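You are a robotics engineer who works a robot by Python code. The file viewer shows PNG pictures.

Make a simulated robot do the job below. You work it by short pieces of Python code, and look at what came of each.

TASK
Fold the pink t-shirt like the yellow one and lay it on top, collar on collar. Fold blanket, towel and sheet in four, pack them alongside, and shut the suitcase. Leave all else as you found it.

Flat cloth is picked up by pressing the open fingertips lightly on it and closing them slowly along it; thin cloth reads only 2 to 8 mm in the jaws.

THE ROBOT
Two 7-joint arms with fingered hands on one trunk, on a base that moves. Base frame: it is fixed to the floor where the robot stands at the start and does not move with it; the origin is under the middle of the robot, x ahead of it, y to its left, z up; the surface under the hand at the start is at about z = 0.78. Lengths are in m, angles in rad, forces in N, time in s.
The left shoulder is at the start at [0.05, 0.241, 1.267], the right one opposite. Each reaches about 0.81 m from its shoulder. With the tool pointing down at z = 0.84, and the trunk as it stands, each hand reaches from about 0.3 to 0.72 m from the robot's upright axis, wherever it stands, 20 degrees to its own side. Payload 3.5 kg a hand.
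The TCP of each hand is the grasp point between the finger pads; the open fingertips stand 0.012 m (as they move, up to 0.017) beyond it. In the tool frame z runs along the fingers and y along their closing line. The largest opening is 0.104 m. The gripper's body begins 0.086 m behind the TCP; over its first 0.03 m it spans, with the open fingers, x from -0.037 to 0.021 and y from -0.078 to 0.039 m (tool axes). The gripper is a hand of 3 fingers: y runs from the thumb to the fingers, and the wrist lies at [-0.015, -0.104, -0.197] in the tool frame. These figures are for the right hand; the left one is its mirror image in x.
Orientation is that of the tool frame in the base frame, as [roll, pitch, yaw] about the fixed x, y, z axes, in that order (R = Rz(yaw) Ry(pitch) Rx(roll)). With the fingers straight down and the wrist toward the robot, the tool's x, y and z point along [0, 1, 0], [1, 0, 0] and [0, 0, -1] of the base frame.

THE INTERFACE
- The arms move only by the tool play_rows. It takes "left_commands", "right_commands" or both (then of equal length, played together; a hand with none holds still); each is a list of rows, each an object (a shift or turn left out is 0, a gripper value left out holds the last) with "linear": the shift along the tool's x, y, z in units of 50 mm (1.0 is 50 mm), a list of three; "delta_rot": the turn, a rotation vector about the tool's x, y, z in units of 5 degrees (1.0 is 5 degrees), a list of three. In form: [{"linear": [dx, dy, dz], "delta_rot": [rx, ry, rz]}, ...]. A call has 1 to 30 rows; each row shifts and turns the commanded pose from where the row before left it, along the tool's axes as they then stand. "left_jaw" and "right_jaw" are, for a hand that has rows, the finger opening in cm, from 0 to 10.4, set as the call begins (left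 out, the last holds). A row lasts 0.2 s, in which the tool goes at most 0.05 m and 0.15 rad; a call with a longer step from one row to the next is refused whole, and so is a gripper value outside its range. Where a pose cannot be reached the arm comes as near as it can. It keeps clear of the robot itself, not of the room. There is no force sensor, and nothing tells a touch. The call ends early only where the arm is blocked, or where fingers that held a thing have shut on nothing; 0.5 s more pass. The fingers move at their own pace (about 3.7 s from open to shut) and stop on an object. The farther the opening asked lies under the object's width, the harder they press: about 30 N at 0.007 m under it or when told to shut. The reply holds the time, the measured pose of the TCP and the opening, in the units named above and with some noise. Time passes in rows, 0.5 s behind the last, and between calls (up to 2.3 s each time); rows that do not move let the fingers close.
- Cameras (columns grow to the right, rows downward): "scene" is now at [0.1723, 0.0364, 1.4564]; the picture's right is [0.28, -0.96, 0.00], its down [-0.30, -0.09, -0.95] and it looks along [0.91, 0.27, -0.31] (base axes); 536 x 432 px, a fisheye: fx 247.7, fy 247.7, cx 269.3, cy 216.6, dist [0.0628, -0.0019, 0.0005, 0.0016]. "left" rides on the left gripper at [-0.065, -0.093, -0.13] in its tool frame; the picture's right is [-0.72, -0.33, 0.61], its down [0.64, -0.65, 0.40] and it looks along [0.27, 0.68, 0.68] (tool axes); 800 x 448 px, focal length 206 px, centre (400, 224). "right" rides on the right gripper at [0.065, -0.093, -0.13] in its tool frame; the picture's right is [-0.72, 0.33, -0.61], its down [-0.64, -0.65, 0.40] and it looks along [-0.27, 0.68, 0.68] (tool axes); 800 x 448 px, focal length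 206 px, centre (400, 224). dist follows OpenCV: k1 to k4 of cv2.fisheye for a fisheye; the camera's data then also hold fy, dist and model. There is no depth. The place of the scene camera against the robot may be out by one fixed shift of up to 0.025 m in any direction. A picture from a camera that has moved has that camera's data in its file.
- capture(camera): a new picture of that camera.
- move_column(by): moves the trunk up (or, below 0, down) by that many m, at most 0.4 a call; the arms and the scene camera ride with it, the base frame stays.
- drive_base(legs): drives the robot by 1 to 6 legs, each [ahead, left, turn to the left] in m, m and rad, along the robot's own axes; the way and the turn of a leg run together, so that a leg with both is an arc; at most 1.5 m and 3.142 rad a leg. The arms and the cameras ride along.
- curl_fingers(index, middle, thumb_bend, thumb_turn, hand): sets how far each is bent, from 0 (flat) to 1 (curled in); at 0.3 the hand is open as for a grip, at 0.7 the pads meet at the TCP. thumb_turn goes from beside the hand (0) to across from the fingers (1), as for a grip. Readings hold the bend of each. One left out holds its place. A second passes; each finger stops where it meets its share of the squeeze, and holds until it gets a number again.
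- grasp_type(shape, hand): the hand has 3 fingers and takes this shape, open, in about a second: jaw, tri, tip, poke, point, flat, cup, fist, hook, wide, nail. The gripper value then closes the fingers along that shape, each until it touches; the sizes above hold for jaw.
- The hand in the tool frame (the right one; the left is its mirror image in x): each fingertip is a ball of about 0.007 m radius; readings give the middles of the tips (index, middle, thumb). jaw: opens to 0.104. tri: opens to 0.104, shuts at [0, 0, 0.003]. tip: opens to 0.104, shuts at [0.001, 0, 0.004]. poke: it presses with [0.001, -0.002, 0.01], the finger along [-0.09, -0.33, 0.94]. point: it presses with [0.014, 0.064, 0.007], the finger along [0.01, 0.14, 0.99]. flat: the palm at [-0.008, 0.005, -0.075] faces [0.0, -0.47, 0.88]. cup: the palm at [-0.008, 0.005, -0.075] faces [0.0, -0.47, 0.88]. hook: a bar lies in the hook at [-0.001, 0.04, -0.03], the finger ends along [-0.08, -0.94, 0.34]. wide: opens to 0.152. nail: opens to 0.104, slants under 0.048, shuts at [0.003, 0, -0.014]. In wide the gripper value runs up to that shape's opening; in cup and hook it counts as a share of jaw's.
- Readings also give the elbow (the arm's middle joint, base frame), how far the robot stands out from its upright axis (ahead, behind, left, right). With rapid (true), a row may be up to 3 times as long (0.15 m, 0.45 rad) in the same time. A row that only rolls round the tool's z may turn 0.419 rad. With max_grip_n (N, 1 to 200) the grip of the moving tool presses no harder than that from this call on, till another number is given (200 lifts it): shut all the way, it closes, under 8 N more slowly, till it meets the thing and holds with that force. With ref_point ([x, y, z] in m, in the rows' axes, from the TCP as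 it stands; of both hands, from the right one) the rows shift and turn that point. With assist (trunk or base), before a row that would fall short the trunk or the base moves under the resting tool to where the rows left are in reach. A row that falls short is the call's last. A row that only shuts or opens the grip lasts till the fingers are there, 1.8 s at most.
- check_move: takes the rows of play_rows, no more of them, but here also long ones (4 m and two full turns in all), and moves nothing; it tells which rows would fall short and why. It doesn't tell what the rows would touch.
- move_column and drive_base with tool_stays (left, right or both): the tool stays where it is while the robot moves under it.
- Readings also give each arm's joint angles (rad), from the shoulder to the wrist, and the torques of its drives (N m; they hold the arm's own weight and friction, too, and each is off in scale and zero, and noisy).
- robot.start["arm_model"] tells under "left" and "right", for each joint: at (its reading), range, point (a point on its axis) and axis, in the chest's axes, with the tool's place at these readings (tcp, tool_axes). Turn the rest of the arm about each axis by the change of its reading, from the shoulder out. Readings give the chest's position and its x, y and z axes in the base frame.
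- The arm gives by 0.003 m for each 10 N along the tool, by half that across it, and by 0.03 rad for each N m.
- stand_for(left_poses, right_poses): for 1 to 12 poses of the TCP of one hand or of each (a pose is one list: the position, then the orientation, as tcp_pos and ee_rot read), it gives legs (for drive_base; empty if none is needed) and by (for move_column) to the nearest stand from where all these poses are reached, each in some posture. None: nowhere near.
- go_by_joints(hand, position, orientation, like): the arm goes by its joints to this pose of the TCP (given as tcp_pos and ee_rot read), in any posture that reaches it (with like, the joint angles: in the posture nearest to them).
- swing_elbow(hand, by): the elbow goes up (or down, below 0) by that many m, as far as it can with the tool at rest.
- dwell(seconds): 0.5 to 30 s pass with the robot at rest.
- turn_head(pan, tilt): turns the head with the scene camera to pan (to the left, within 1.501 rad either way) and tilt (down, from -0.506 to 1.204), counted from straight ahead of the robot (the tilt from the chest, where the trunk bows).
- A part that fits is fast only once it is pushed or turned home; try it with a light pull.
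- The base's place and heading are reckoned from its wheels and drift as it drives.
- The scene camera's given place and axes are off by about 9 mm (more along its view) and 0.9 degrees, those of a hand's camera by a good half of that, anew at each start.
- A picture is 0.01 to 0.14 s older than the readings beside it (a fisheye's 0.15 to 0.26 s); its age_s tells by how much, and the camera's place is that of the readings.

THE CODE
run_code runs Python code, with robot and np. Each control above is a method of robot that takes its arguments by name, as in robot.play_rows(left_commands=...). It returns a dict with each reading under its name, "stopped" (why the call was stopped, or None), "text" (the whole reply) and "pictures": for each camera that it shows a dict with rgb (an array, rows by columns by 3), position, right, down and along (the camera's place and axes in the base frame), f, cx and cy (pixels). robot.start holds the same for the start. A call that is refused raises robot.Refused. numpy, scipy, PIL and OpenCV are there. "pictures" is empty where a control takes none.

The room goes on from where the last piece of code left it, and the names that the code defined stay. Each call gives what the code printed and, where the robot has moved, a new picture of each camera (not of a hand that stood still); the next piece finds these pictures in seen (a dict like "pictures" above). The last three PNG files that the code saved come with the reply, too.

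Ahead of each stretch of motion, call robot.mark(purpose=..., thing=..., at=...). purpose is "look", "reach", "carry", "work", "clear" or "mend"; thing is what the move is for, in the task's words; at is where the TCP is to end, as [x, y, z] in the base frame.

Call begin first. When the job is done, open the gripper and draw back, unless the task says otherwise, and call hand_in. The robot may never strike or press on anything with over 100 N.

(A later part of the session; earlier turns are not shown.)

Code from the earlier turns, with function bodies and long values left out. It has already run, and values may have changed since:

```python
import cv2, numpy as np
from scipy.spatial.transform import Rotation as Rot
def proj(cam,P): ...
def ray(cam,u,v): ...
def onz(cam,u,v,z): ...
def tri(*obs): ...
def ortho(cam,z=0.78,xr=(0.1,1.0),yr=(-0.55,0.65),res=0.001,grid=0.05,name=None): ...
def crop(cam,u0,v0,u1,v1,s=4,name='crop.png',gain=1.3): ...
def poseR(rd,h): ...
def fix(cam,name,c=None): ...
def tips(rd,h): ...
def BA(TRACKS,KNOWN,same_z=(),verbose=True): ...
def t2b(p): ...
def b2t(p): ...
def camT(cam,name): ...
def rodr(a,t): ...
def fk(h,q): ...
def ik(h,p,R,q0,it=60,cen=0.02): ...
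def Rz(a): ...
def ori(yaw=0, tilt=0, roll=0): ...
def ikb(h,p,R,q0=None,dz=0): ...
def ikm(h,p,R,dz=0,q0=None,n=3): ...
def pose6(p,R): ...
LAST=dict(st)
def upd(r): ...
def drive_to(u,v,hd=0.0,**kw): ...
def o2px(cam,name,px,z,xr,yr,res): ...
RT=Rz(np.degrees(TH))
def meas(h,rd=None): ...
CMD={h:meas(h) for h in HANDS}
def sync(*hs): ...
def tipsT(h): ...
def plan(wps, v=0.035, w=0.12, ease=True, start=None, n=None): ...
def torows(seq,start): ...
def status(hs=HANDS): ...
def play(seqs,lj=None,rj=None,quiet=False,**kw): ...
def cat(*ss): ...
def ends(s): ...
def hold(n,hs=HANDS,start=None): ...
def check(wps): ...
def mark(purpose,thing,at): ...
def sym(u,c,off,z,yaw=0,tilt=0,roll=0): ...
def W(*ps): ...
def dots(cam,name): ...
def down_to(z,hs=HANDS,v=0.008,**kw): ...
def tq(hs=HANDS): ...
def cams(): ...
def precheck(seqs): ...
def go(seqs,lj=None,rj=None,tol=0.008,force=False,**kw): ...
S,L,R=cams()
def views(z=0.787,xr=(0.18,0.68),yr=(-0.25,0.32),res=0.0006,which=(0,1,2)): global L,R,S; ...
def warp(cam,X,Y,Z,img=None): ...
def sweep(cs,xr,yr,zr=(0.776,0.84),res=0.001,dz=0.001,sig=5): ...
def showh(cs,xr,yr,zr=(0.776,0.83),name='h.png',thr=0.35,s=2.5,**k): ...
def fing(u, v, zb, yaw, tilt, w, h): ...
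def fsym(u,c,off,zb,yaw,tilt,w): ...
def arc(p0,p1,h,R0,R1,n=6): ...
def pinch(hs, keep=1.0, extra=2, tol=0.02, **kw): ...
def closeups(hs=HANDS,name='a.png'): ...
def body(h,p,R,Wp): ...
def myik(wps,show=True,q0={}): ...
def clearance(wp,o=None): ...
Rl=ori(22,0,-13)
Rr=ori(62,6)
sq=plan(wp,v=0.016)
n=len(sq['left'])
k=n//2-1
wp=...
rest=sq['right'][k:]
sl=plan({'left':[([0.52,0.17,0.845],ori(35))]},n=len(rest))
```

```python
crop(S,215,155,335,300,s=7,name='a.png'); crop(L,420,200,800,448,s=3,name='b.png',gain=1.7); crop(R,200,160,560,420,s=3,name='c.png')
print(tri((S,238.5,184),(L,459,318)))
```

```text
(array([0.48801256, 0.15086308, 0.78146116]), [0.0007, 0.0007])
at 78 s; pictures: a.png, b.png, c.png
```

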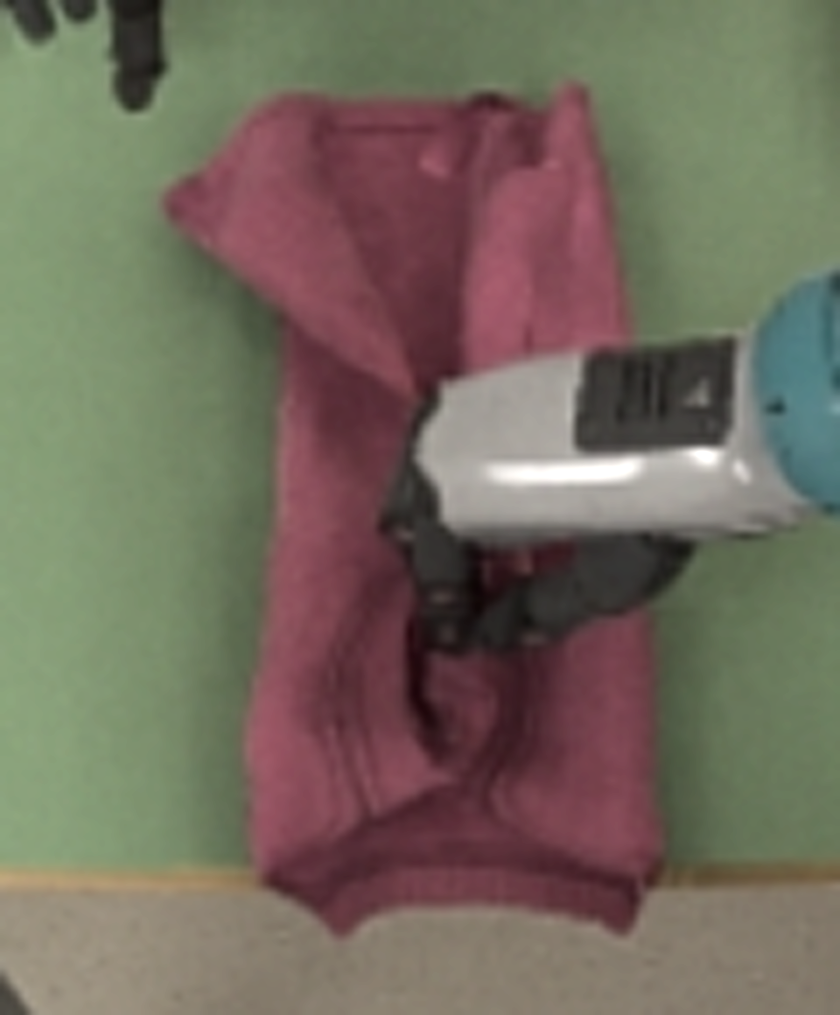

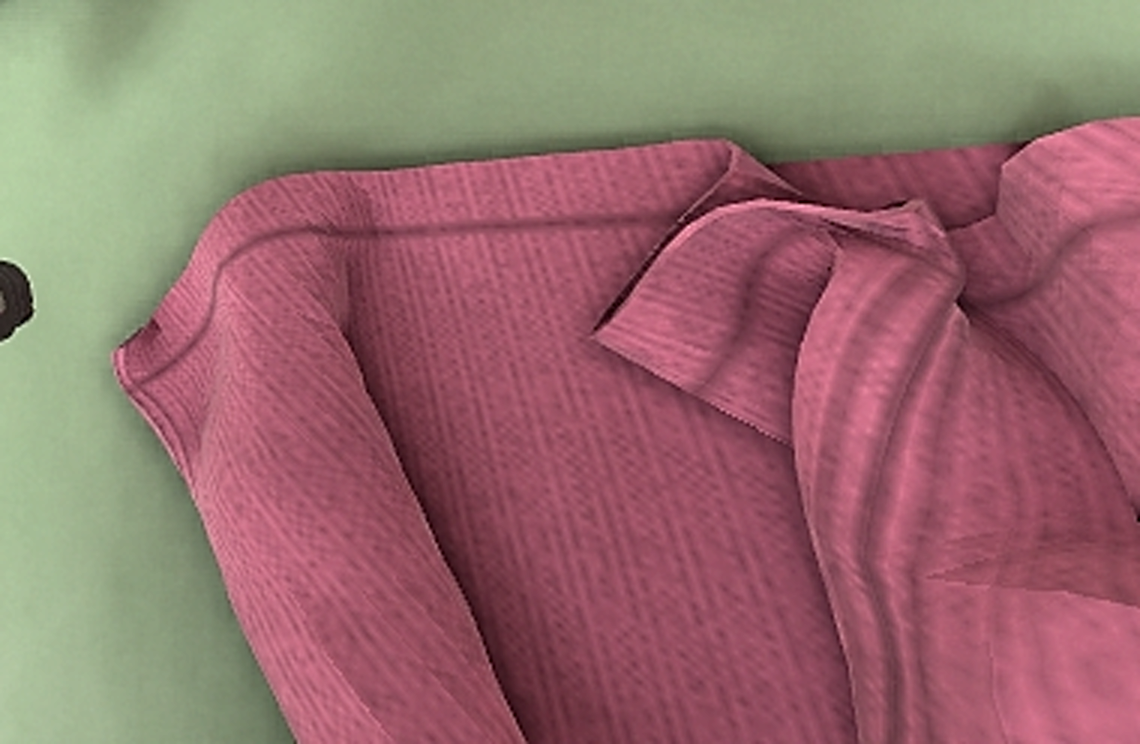

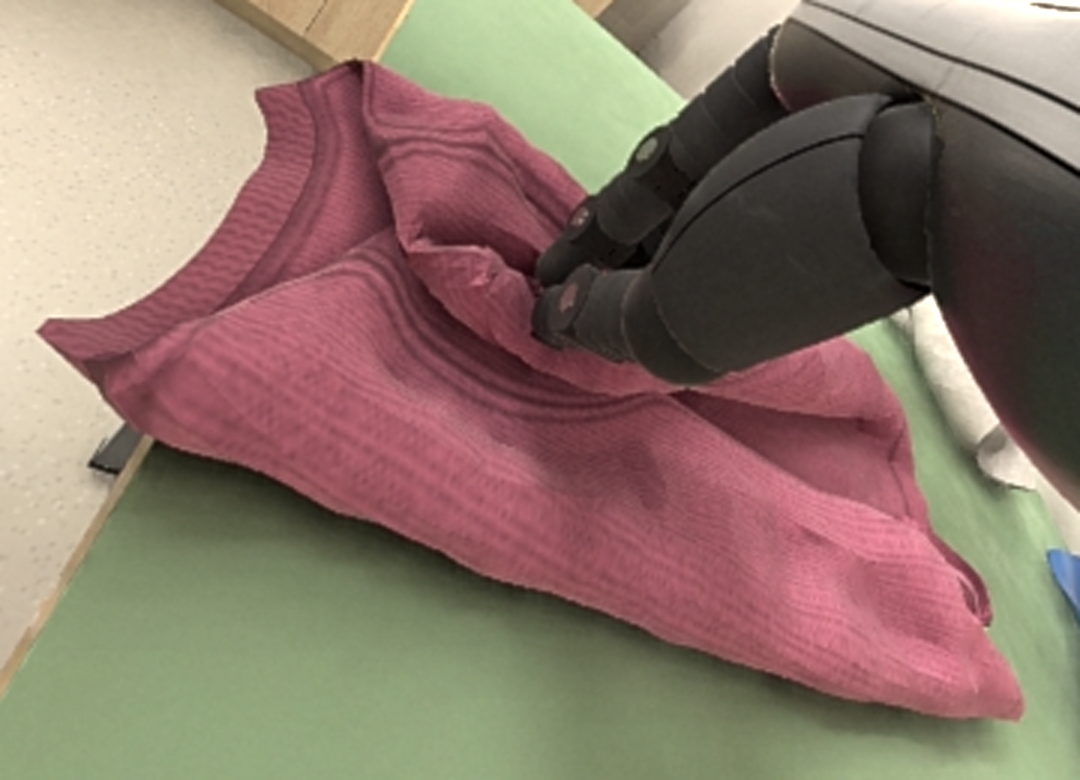

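```python
Rl=ori(52)
wp={'left':[([0.495,0.146,0.825],Rl),([0.492,0.143,0.791],Rl)]+arc([0.486,0.134,0.791],[0.517,0.072,0.81],0.03,Rl,ori(35,8),n=3),'right':[CMD['right']]*5}
clearance(wp); check({'left':wp['left']})
mark('mend','pink t-shirt, left hem corner',[0.492,0.143,0.791])
s1=plan({'left':[([0.497,0.15,0.83],Rl),([0.492,0.143,0.812],Rl)]},v=0.02); s2=plan({'left':[([0.492,0.143,0.791],Rl)]},v=0.008,ease=False,start=ends(s1))
go(cat(s1,s2))
pinch(['left'],keep=0.5,max_grip_n=15); closeups(['left']); print(LAST['left_fingertips'])
```

```text
clear [0.086 0.06  0.062 0.054 0.026] 13 13 13 13 13 | ik err 0.002 | margin [0.27 0.27 0.27 0.18 0.04]
every row is in reach
left fingertips at the last pose, as now bent (base frame): [[0.464, 0.295, 0.81], [0.449, 0.304, 0.81], [0.43, 0.25, 0.803]]
t 80.5 rows 9
  left p [0.4924 0.1434 0.7926] err mm [0.4 0.4 1.6] rot err deg [-0.6 -0.2 -0.1] w 0.0396 tips z [0.7881 0.7876 0.79  ] bend [0.54, 0.54, 0.54, 1.0]
t 82.7 rows 9
  left p [0.4869 0.1346 0.7929] err mm [ 1.  -0.6  1.9] rot err deg [-0.6 -0.4 -0.1] w 0.0 tips z [0.7894 0.7881 0.7898] bend [0.71, 0.71, 0.69, 1.0]
[[-0.0068, 0.0008, 0.0036], [0.0102, 0.0015, 0.0047], [0.0007, -0.0112, 0.0031]]
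at 83 s; pictures: scene, left, a.png
```

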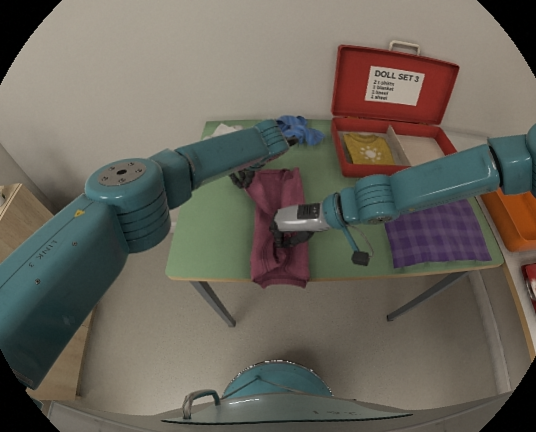

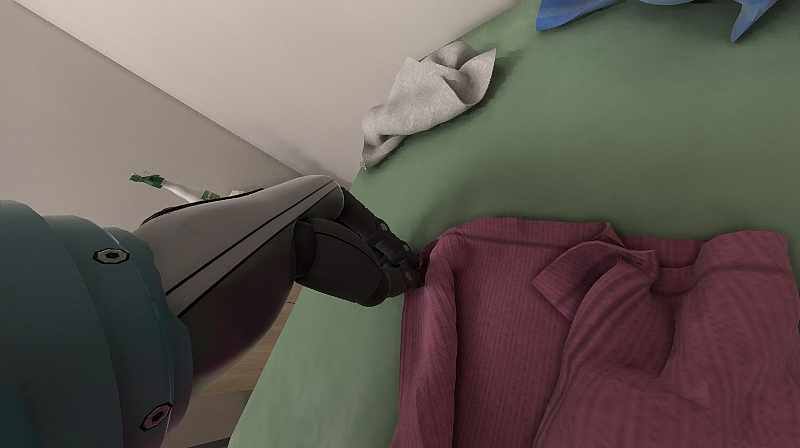

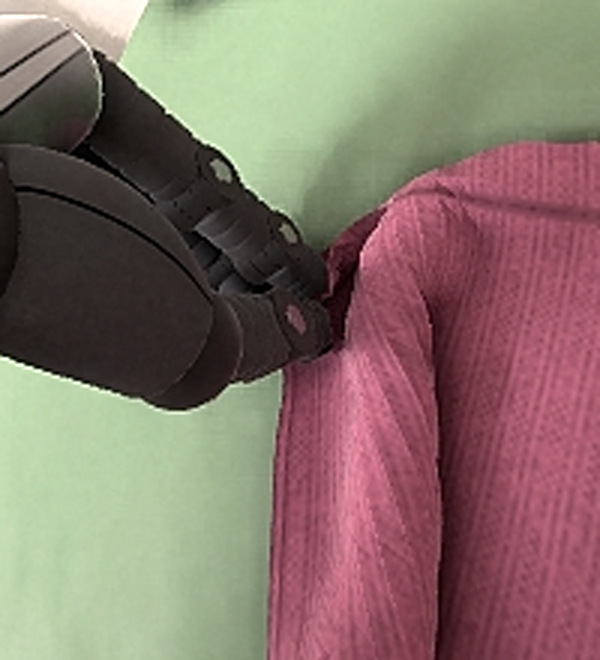

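```python
mark('work','pink t-shirt, fold left side',[0.515,0.072,0.81])
sq=plan({'left':arc(CMD['left'][0],[0.513,0.07,0.812],0.032,Rl,ori(28,10))},v=0.014); k=len(sq['left'])//2
go({'left':sq['left'][:k]}); closeups(['left']); print(LAST['left_fingertips'])
```

```text
t 84.2 rows 5
  left p [0.4976 0.1074 0.8312] err mm [ 0.1  0.1 -0.9] rot err deg [-0.  -0.   0.2] w 0.0 tips z [0.8275 0.828  0.827 ] bend [0.7, 0.71, 0.69, 1.0]
[[-0.0043, 0.0011, 0.0038], [0.0096, 0.0011, 0.0032], [0.0021, -0.0101, 0.0034]]
at 84 s; pictures: scene, left, a.png
```

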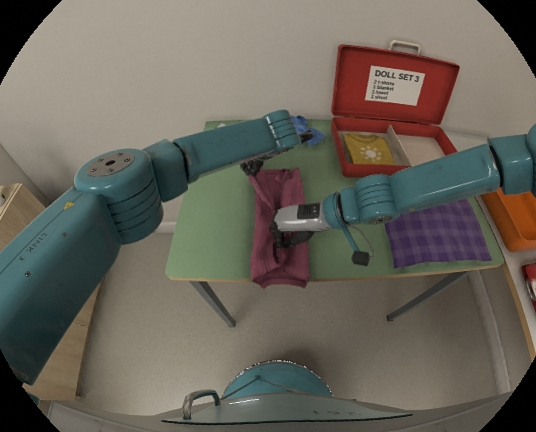

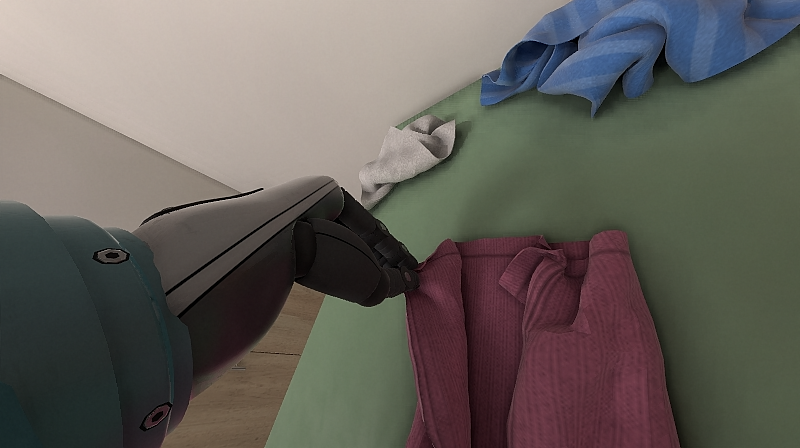

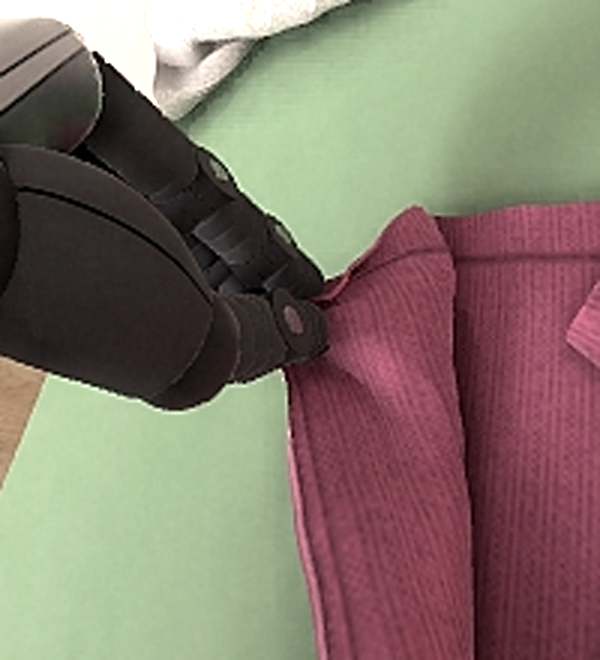

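```python
go(plan({'left':[([0.508,0.085,0.838],ori(32,8)),([0.515,0.062,0.828],ori(24,10)),([0.516,0.055,0.812],ori(20,12))]},v=0.012))
views(z=0.795,xr=(0.15,0.6),yr=(-0.1,0.25),res=0.0005,which=(0,1))
```

```text
t 86.3 rows 8
  left p [0.5163 0.0561 0.8111] err mm [ 0.3  1.1 -0.9] rot err deg [-0.3 -0.3 -0.2] w 0.0 tips z [0.8076 0.8072 0.8056] bend [0.71, 0.71, 0.69, 1.0]
at 86 s; pictures: scene, left, a.png, b.png
```

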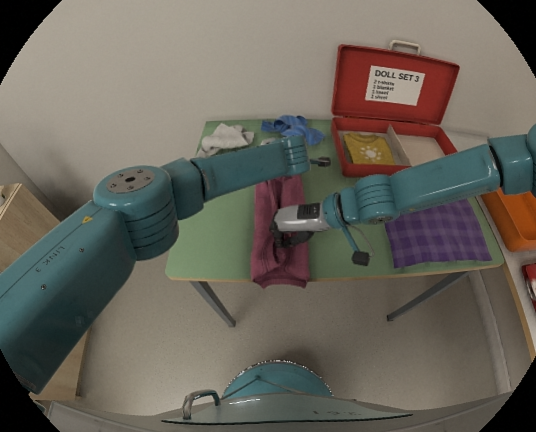

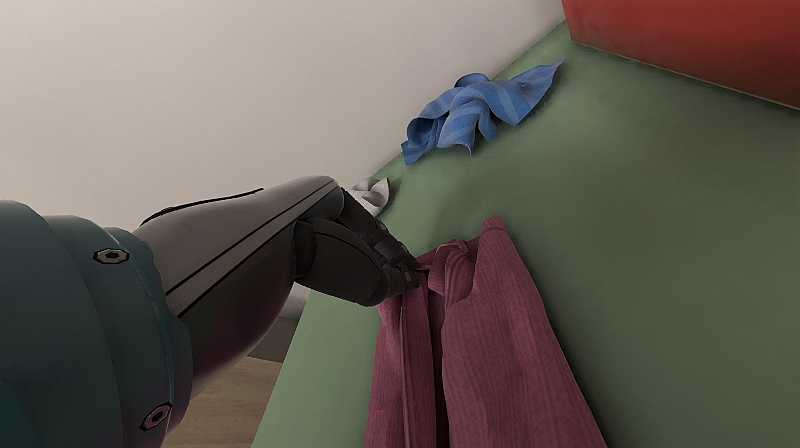

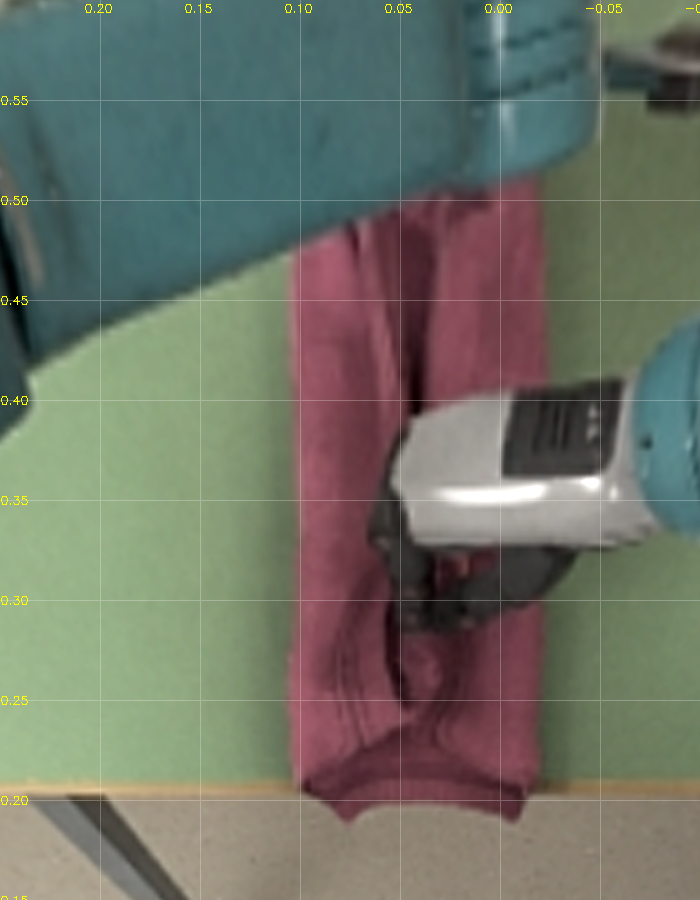

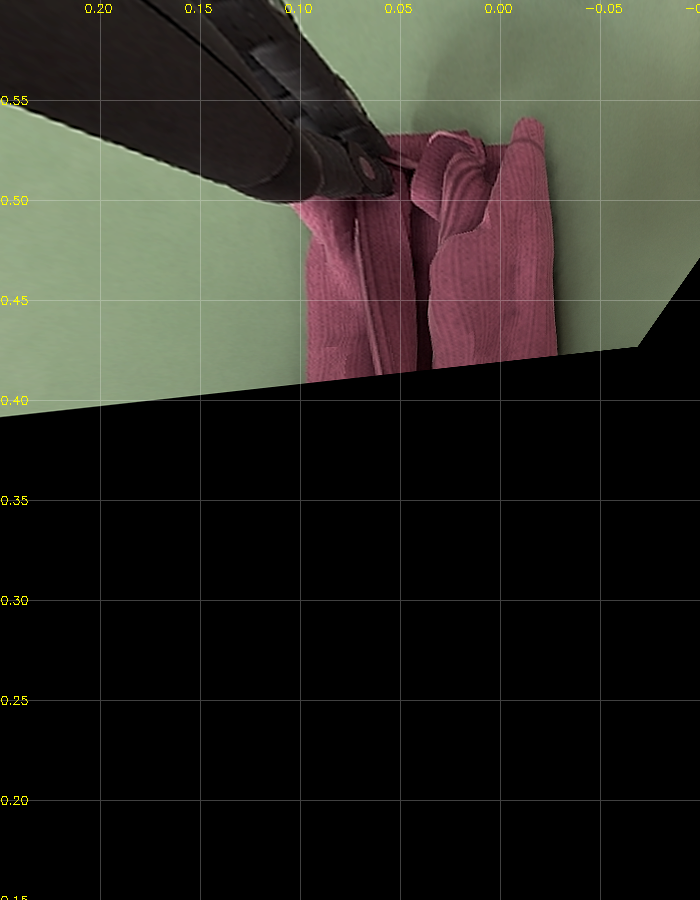

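```python
go(plan({'left':[([0.516,0.074,0.808],ori(20,12))],'right':[([0.288,0.056,0.812],ori(78,12))]},v=0.006,ease=False))
mark('clear','pink t-shirt',[0.50,0.10,0.86])
go(hold(4),lj=2.5,rj=4)
go(plan({'left':[([0.512,0.078,0.84],ori(20,10)),([0.47,0.16,0.89],ori(0,5))],'right':[([0.288,0.056,0.832],ori(78,5)),([0.288,0.052,0.85],ori(80,-5))]},v=0.025))
views(z=0.795,xr=(0.15,0.6),yr=(-0.1,0.25),res=0.0005,which=(0,2))
```

```text
t 87.6 rows 4
  left p [0.5159 0.0741 0.8076] err mm [-0.1  0.1 -0.4] rot err deg [-0.4 -0.3 -0.2] w 0.0 tips z [0.8042 0.8037 0.8021] bend [0.71, 0.71, 0.69, 1.0]
  right p [0.2873 0.0554 0.812 ] err mm [-0.7 -0.6  0. ] rot err deg [ 0.1 -0.2 -0.2] w 0.0 tips z [0.809  0.8077 0.8075] bend [0.7, 0.71, 0.7, 1.0]
t 89.6 rows 4
  left p [0.516  0.0742 0.8076] err mm [ 0.   0.2 -0.4] rot err deg [-0.3 -0.3 -0.2] w 0.0256 tips z [0.8078 0.808  0.8   ] bend [0.6, 0.6, 0.6, 1.0]
  right p [0.2872 0.0556 0.8119] err mm [-0.8 -0.4 -0.1] rot err deg [ 0.3 -0.2 -0.2] w 0.0374 tips z [0.813  0.8143 0.8022] bend [0.54, 0.55, 0.56, 1.0]
t 91.9 rows 8
  left p [0.4698 0.1612 0.8896] err mm [-0.2  1.2 -0.4] rot err deg [-0.3 -0.3 -0.1] w 0.0256 tips z [0.8874 0.8876 0.8843] bend [0.6, 0.6, 0.6, 1.0]
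  right p [0.2853 0.0557 0.8491] err mm [-2.7  3.7 -0.9] rot err deg [ 2.8 -0.7 -0.5] w 0.0374 tips z [0.8434 0.8448 0.8467] bend [0.54, 0.55, 0.56, 1.0]
at 92 s; pictures: scene, right, left, a.png, c.png
```

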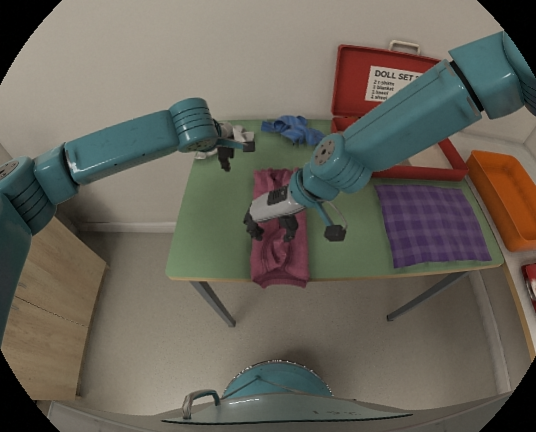

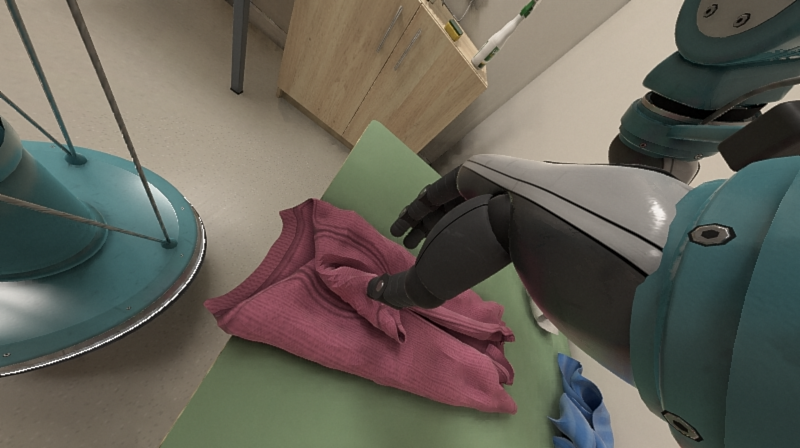

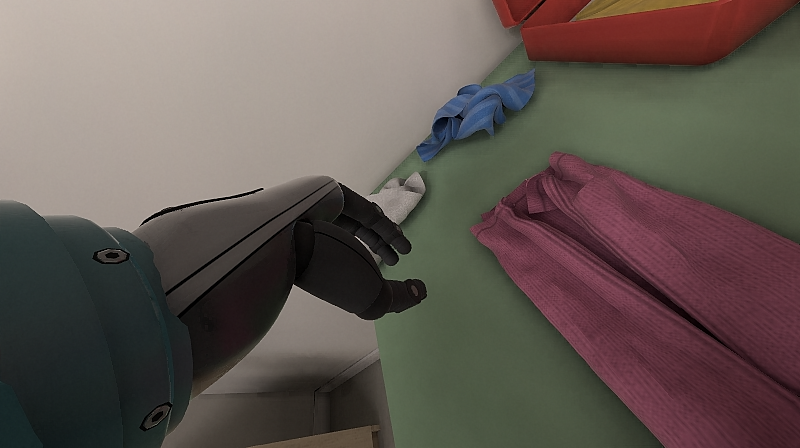

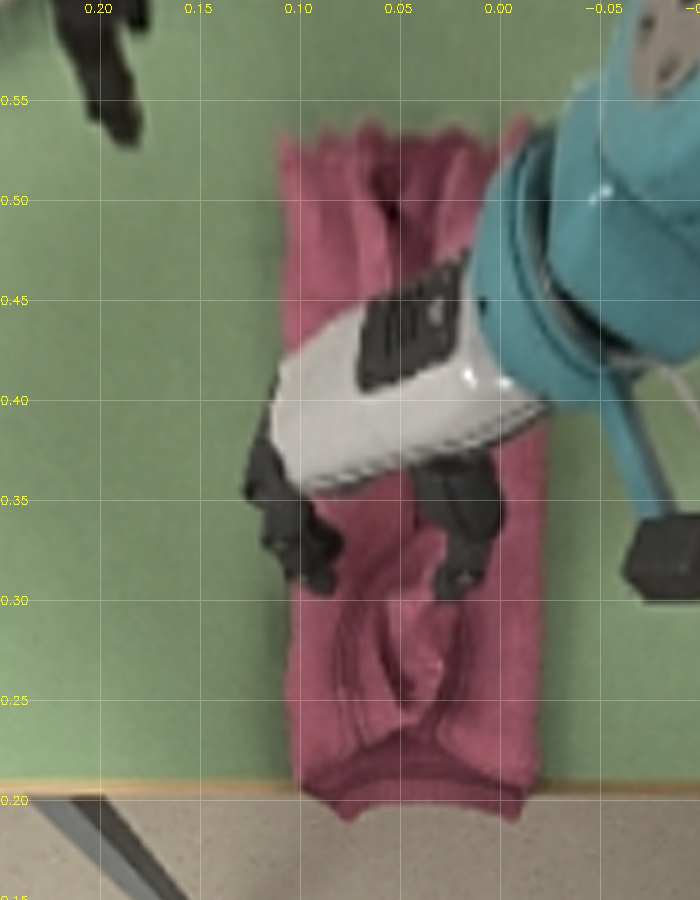

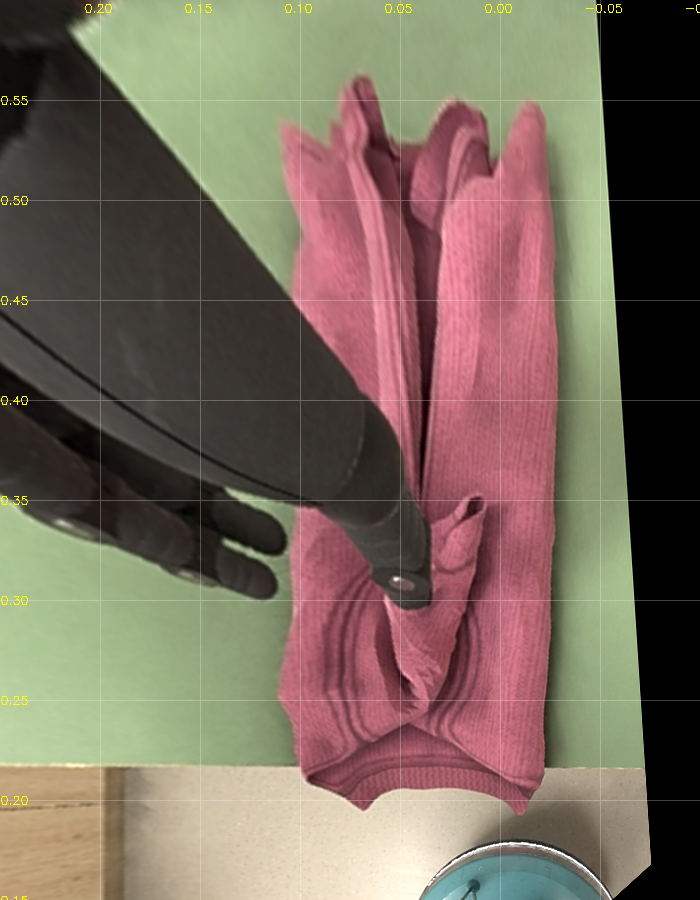

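```python
sync(); print(LAST['right_joint angles'],b2t(LAST['right_elbow']),LAST['left_joint angles'])
crop(R,200,180,560,420,s=3,name='c.png')
w=0.06
for yw,tl in ((70,-8),(55,-12),(40,-14)):
    wp={'right':[fing(0.285,0.08,0.825,yw,tl,w,'right'),fing(0.285,0.072,0.805,yw,tl,w,'right'),fing(0.285,0.03,0.806,yw,tl,w,'right'),fing(0.285,-0.02,0.806,yw,tl,w,'right'),fing(0.285,-0.03,0.84,yw,tl,w,'right')]}
    myik(wp); check(wp)
```

```text
[2.157, 0.056, -2.559, 1.765, -2.88, -0.086, -1.492] [ 0.20079657 -0.19710337  1.269     ] [1.524, 0.503, -1.567, 1.557, 0.696, -1.155, 1.25]
right [0.27  0.047 0.842] e 0.037 mg 0.02 [ 2.23 -0.05 -2.55  1.85 -2.33  0.03 -1.79] elbow [ 0.19 -0.17  1.29]
right [0.27  0.039 0.822] e 0.000 mg 0.34 [ 1.89  0.29 -2.22  1.83 -1.85  0.47 -2.65] elbow [ 0.21 -0.26  1.19]
right [ 0.27  -0.003  0.823] e 0.000 mg 0.27 [ 1.92  0.41 -2.27  1.9  -1.85  0.44 -2.73] elbow [ 0.2 -0.3  1.2]
right [ 0.27  -0.053  0.823] e 0.000 mg 0.12 [ 1.95  0.55 -2.33  1.95 -1.79  0.41 -2.88] elbow [ 0.18 -0.34  1.21]
right [ 0.27  -0.063  0.857] e 0.005 mg 0.02 [ 2.01  0.63 -2.28  2.01 -1.66  0.49 -2.98] elbow [ 0.17 -0.36  1.22]
right hand would fall short: row 1, 2, 3 (row 1: joint 3, 5 at its end (1 is at the shoulder); short by 0.019 m and 0.209 rad; another posture of the arm reaches the last pose; with assist the robot looks for a place from which the rows are in reach)
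right fingertips at the last pose, as now bent (base frame): [[0.266, 0.076, 0.85], [0.283, 0.077, 0.85], [0.276, 0.021, 0.859]]
right [0.262 0.053 0.844] e 0.000 mg 0.34 [ 1.98  0.19 -2.22  1.87 -1.92  0.61 -2.21] elbow [ 0.21 -0.23  1.22]
right [0.262 0.045 0.824] e 0.000 mg 0.34 [ 1.91  0.22 -2.22  1.86 -2.    0.62 -2.2 ] elbow [ 0.21 -0.24  1.2 ]
right [0.262 0.003 0.825] e 0.000 mg 0.34 [ 1.91  0.37 -2.22  1.95 -2.03  0.63 -2.27] elbow [ 0.2  -0.28  1.2 ]
right [ 0.262 -0.047  0.825] e 0.000 mg 0.35 [ 1.89  0.55 -2.22  2.02 -2.03  0.64 -2.41] elbow [ 0.18 -0.33  1.19]
right [ 0.262 -0.057  0.859] e 0.000 mg 0.35 [ 2.    0.6  -2.22  2.07 -1.92  0.66 -2.48] elbow [ 0.17 -0.35  1.22]
right hand would fall short: row 1 (row 1: joint 3, 5 at its end (1 is at the shoulder); short by 0.023 m and 0.471 rad; another posture of the arm reaches the last pose; with assist the robot looks for a place from which the rows are in reach)
right fingertips at the last pose, as now bent (base frame): [[0.264, 0.078, 0.851], [0.281, 0.075, 0.851], [0.259, 0.024, 0.863]]
right [0.256 0.06  0.845] e 0.000 mg 0.34 [ 2.    0.12 -2.22  1.89 -1.96  0.73 -1.86] elbow [ 0.21 -0.21  1.23]
right [0.256 0.052 0.825] e 0.000 mg 0.34 [ 1.93  0.15 -2.22  1.88 -2.04  0.75 -1.85] elbow [ 0.21 -0.22  1.21]
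right [0.256 0.01  0.826] e 0.000 mg 0.34 [ 1.92  0.3  -2.22  1.97 -2.1   0.76 -1.9 ] elbow [ 0.21 -0.26  1.21]
right [ 0.256 -0.04   0.826] e 0.000 mg 0.34 [ 1.91  0.49 -2.22  2.05 -2.14  0.77 -2.01] elbow [ 0.19 -0.32  1.2 ]
right [ 0.256 -0.05   0.86 ] e 0.000 mg 0.35 [ 2.01  0.54 -2.22  2.11 -2.03  0.78 -2.07] elbow [ 0.18 -0.33  1.22]
right hand would fall short: row 1 (row 1: joint 3, 5 at its end (1 is at the shoulder); short by 0.028 m and 0.716 rad; another posture of the arm reaches the last pose; with assist the robot looks for a place from which the rows are in reach)
right fingertips at the last pose, as now bent (base frame): [[0.262, 0.082, 0.851], [0.278, 0.074, 0.851], [0.244, 0.03, 0.865]]
at 92 s; pictures: scene, c.png
```

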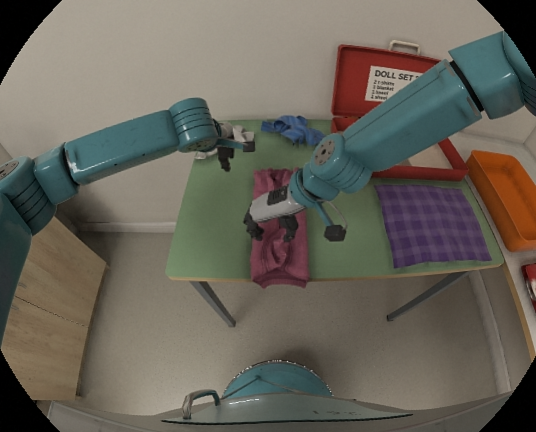

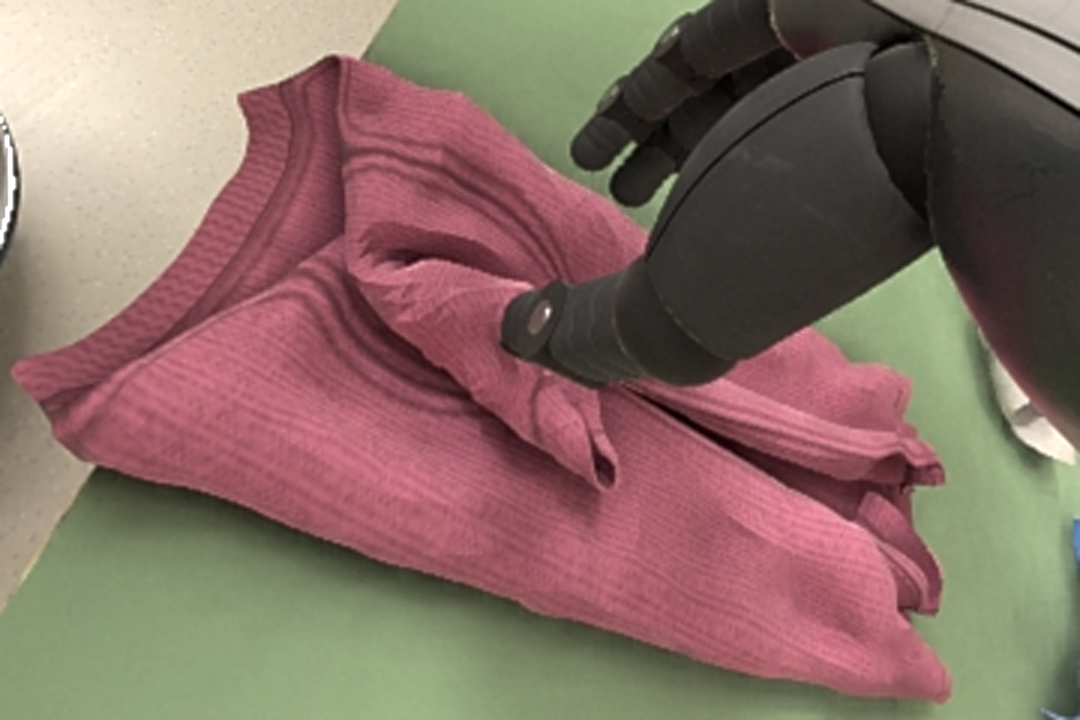

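```python
def jpath(h,q1,n=11):
    ch=b2t(LAST['chest position']); A=RT.T@np.array(LAST['chest axes']).T; q0=np.array(LAST[h+'_joint angles'])
    return np.array([A@fk(h,q0+(np.array(q1)-q0)*t)[0]+ch for t in np.linspace(0,1,n)])
def goj(h,p,R,like=None):
    kw={} if like is None else {'like':[float(a) for a in like]}
    r=upd(robot.go_by_joints(hand=h,position=[float(a) for a in RT@np.array(p)],orientation=[float(a) for a in Rot.from_matrix(RT@R).as_euler('xyz')],**kw))
    CMD[h]=(np.array(p,float),R); status([h]); sync(h); print(LAST[h+'_joint angles']); return r
w=0.04
pz=fing(0.278,0.08,0.845,55,-10,w,'right')
q=myik({'right':[pz]},q0={'right':[1.8,0.25,-1.9,1.86,-2.1,0.8,-2.2]})['right'][0][0]
print(jpath('right',q).round(3))
```

```text
right [0.261 0.061 0.861] e 0.000 mg 0.59 [ 1.82  0.31 -1.98  1.91 -1.99  0.83 -2.3 ] elbow [ 0.21 -0.26  1.18]
[[0.285 0.056 0.849]
 [0.289 0.073 0.852]
 [0.292 0.086 0.856]
 [0.295 0.094 0.859]
 [0.298 0.098 0.861]
 [0.298 0.098 0.862]
 [0.296 0.095 0.862]
 [0.292 0.089 0.862]
 [0.284 0.081 0.861]
 [0.274 0.071 0.861]
 [0.261 0.061 0.861]]
at 92 s; pictures: none, as the robot has not moved
```

```python
mark('work','pink t-shirt, smooth left sleeve',[0.26,-0.06,0.86])
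goj('right',*pz,like=q)
w=0.06;yw,tl=55,-13
wp={'right':[fing(0.278,0.077,0.82,yw,tl,w,'right'),fing(0.278,0.068,0.803,yw,tl,w,'right'),fing(0.28,0.03,0.804,yw,tl,w,'right'),fing(0.285,-0.018,0.804,yw,tl,w,'right'),fing(0.29,-0.03,0.84,yw,tl,w,'right')]}
s1=plan(wp,v=0.014); s2=plan({'right':[([0.36,-0.11,0.90],ori(25,-5))]},start=ends(s1))
go(cat(s1,s2),rj=6)
views(z=0.795,xr=(0.15,0.6),yr=(-0.1,0.25),res=0.0005,which=(0,2))
```

```text
right p [0.2599 0.06   0.8611] err mm [-0.8 -0.6 -0. ] rot err deg [-0.1  0.1  0.1] w 0.0371 tips z [0.8517 0.853  0.8628] bend [0.54, 0.55, 0.56, 1.0]
[1.808, 0.314, -1.96, 1.916, -1.991, 0.85, -2.313]
t 98.4 rows 22
  right p [ 0.3596 -0.1103  0.9001] err mm [-0.4 -0.3  0.1] rot err deg [ 0.4 -0.2 -0.3] w 0.0623 tips z [0.8934 0.893  0.8991] bend [0.47, 0.47, 0.45, 1.0]
at 98 s; pictures: scene, right, a.png, c.png
```

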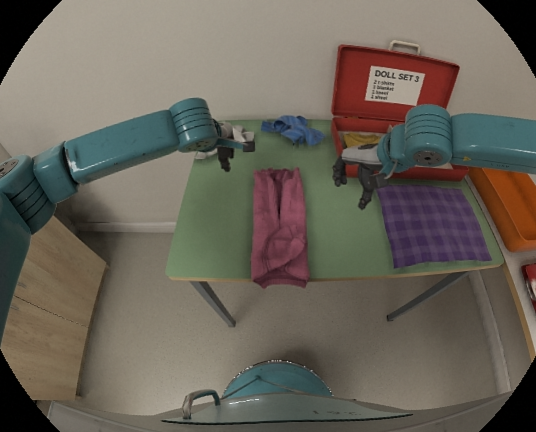

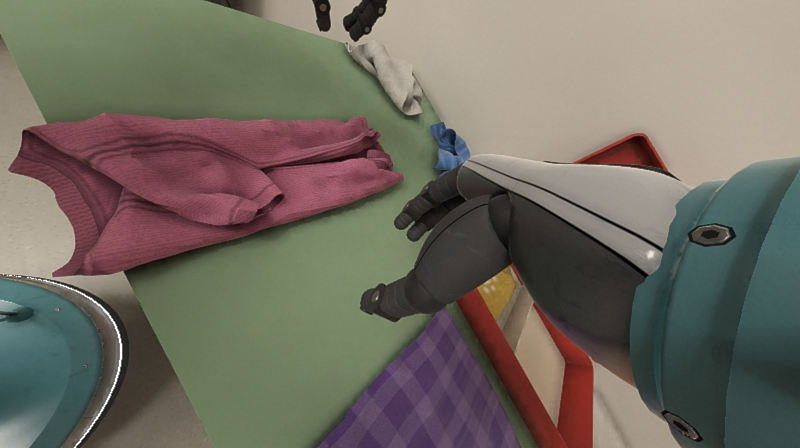

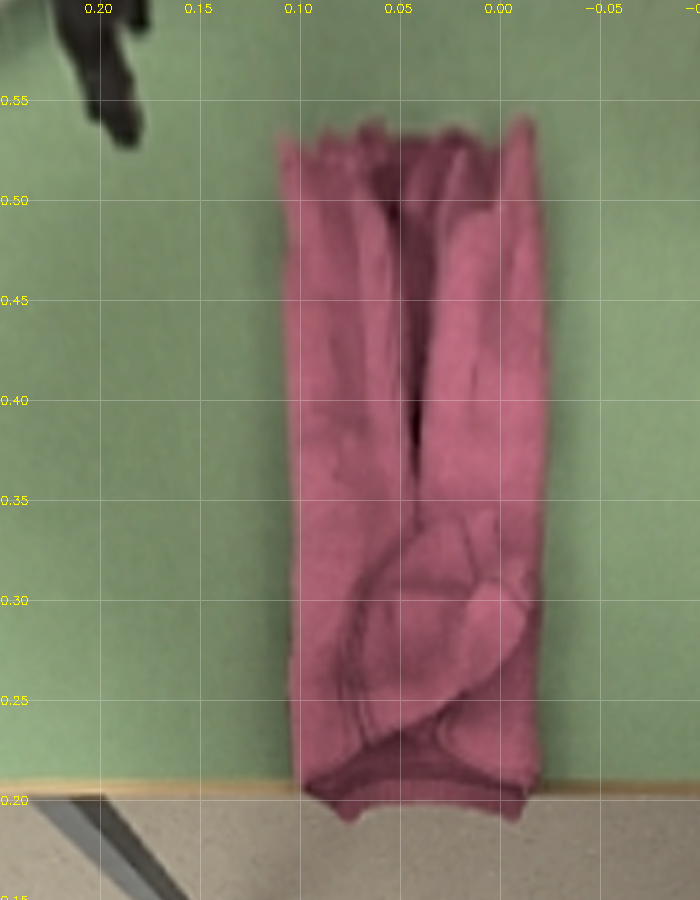

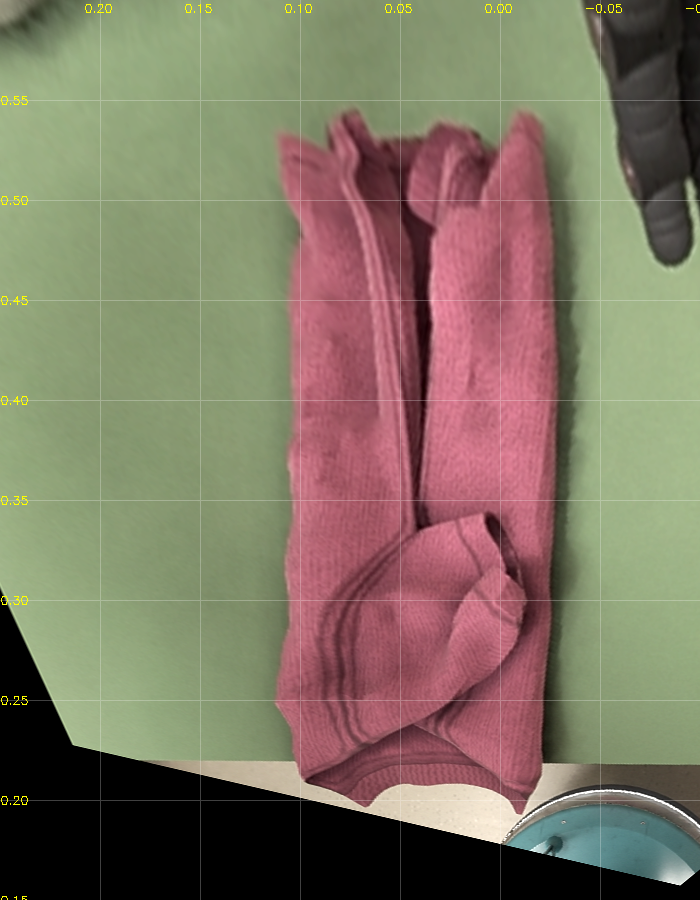

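```python
def chest_for(u,v,col,hd=0):
    a=0.0825-0.775*col; x=0.0297-0.27*col
    A=Rz(hd)@Rot.from_euler('y',a).as_matrix(); return np.array([u,v,0])+Rz(hd)@np.array([x,0,1.2689+col*1.005]),A
def reach(wp,u,v,col,hd=0,q0={}):
    ch,A=chest_for(u,v,col,hd); out={}
    for h,l in wp.items():
        q=np.array(q0.get(h,LAST[h+'_joint angles'])); out[h]=[]
        for p,R in l:
            q,e,mg,pts=ik(h,A.T@(np.array(p)-ch),A.T@R,q,it=100); out[h].append((q,e,mg,pts@A.T+ch))
    print('base',u,v,col,hd,' | '.join(h[0]+' '+' '.join('%2d'%(o[2]*100) if o[1]<0.002 else '--' for o in out[h]) for h in out)); return out
print(chest_for(-0.1617,0.0434,-0.1),b2t(LAST['chest position']))
c=0.038
wp=W(sym(0.225,c,0.055,0.83,22,12,5),sym(0.223,c,0.055,0.787,22,12,5),sym(0.203,c,0.055,0.79,22,12,5),sym(0.27,c,0.055,0.88,22,5,5),sym(0.4,c,0.055,0.89,22,0,5),sym(0.53,c,0.055,0.82,20,0,5),sym(0.56,c,0.055,0.83,20,15,5))
for col in (-0.1,-0.18):
    for u in (-0.16,-0.2,-0.24): o=reach(wp,u,0.04,col)
clearance(wp,o)
check(wp)
```

```text
(array([-0.105 ,  0.0434,  1.1684]), array([[ 0.98722728,  0.        ,  0.15931821],
       [ 0.        ,  1.        ,  0.        ],
       [-0.15931821,  0.        ,  0.98722728]])) [-0.10381902  0.04437366  1.169     ]
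base -0.16 0.04 -0.1 0 l 14 24 19 23 80 54 61 | r -- -- -- 22 52 28 45
base -0.2 0.04 -0.1 0 l 25 35 29 37 86 -- -- | r -- -- -- 30 67 -- --
base -0.24 0.04 -0.1 0 l 38 47 40 52 77 -- -- | r -- -- -- 32 41 -- --
base -0.16 0.04 -0.18 0 l -- -- --  8 66 69 76 | r -- -- --  8 34 38 34
base -0.2 0.04 -0.18 0 l  4 10  4 23 85 53 63 | r  3 -- -- 22 67 19 48
base -0.24 0.04 -0.18 0 l 17 23 16 38 83 -- -- | r 15 -- -- 37 60 -- --
clear [0.055 0.055 0.055 0.049 0.041 0.033 0.055] 44 44 44 55 55 55 55 | ik err 0.074 | margin [0.16 0.02 0.02 0.38 0.61 0.1  0.02]
right hand would fall short: row 1, 2, 3, 4 (row 1: joint 5 at its end (1 is at the shoulder); short by 0.038 m and 0.07 rad; another posture of the arm reaches the last pose; with assist the robot looks for a place from which the rows are in reach)
left fingertips at the last pose, as now bent (base frame): [[0.496, 0.304, 0.831], [0.495, 0.321, 0.83], [0.456, 0.308, 0.821]]
right fingertips at the last pose, as now bent (base frame): [[0.543, 0.239, 0.837], [0.555, 0.227, 0.835], [0.494, 0.185, 0.817]]
at 98 s; pictures: scene
```

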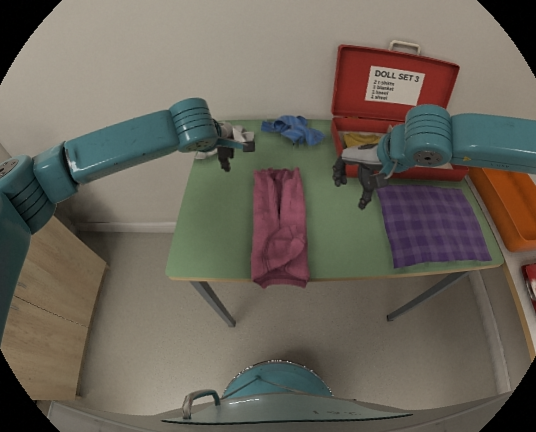

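```python
oL=myik({'left':[sym(0.25,c,0.10,0.90,22,5,5)['left']]})['left'][0][0]
tgt=sym(0.25,c,0.10,0.90,22,5,5)['right']
q=myik({'right':[tgt]},q0={'right':oL})['right'][0][0]
print(LAST['right_joint angles']); print(jpath('right',q,13).round(3))
```

```text
left [0.25  0.138 0.9  ] e 0.000 mg 0.09 [ 1.46  0.85 -1.64  2.43  0.56 -1.23  1.37] elbow [0.13 0.49 1.11]
right [ 0.25  -0.062  0.9  ] e 0.000 mg 0.07 [ 1.47  0.9  -1.64  2.44  0.57 -1.2   1.35] elbow [ 0.12 -0.41  1.11]
[1.908, 0.771, -2.002, 1.934, -2.03, 0.845, -2.196]
[[ 0.359 -0.11   0.9  ]
 [ 0.314 -0.041  0.912]
 [ 0.283  0.015  0.948]
 [ 0.271  0.052  0.994]
 [ 0.278  0.069  1.039]
 [ 0.299  0.069  1.069]
 [ 0.324  0.057  1.079]
 [ 0.345  0.037  1.069]
 [ 0.355  0.014  1.042]
 [ 0.349 -0.007  1.005]
 [ 0.328 -0.027  0.966]
 [ 0.294 -0.044  0.929]
 [ 0.25  -0.062  0.9  ]]
at 98 s; pictures: none, as the robot has not moved
```

```python
mark('reach','pink t-shirt shoulders',[0.223,0.038,0.79])
go(plan({'left':[([0.27,0.21,0.875],ori(-22,5,-5))]}),lj=4.5)
tgt=sym(0.255,c,0.10,0.885,22,5,5)['right']
q=myik({'right':[tgt]},q0={'right':[1.2,0.8,-1.3,2.35,0.4,-1.45,1.2]})['right'][0][0]
goj('right',*tgt,like=q)
views(z=0.79,xr=(0.15,0.6),yr=(-0.1,0.25),res=0.0005,which=(1,2))
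```

```text
t 100.6 rows 9
  left p [0.2696 0.2098 0.8752] err mm [-0.4 -0.2  0.2] rot err deg [-0.2 -0.1  0.1] w 0.0446 tips z [0.8744 0.8736 0.8696] bend [0.53, 0.53, 0.53, 1.0]
right [ 0.255 -0.062  0.885] e 0.000 mg 0.11 [ 1.12  0.88 -1.32  2.4   0.53 -1.27  1.15] elbow [ 0.1  -0.41  1.05]
  right p [ 0.2548 -0.0619  0.8856] err mm [-0.2  0.1  0.6] rot err deg [ 0.1  0.2 -0.1] w 0.0623 tips z [0.8855 0.8838 0.8782] bend [0.47, 0.47, 0.45, 1.0]
[1.075, 0.867, -1.264, 2.407, 0.532, -1.297, 1.119]
at 105 s; pictures: scene, right, left, b.png, c.png
```

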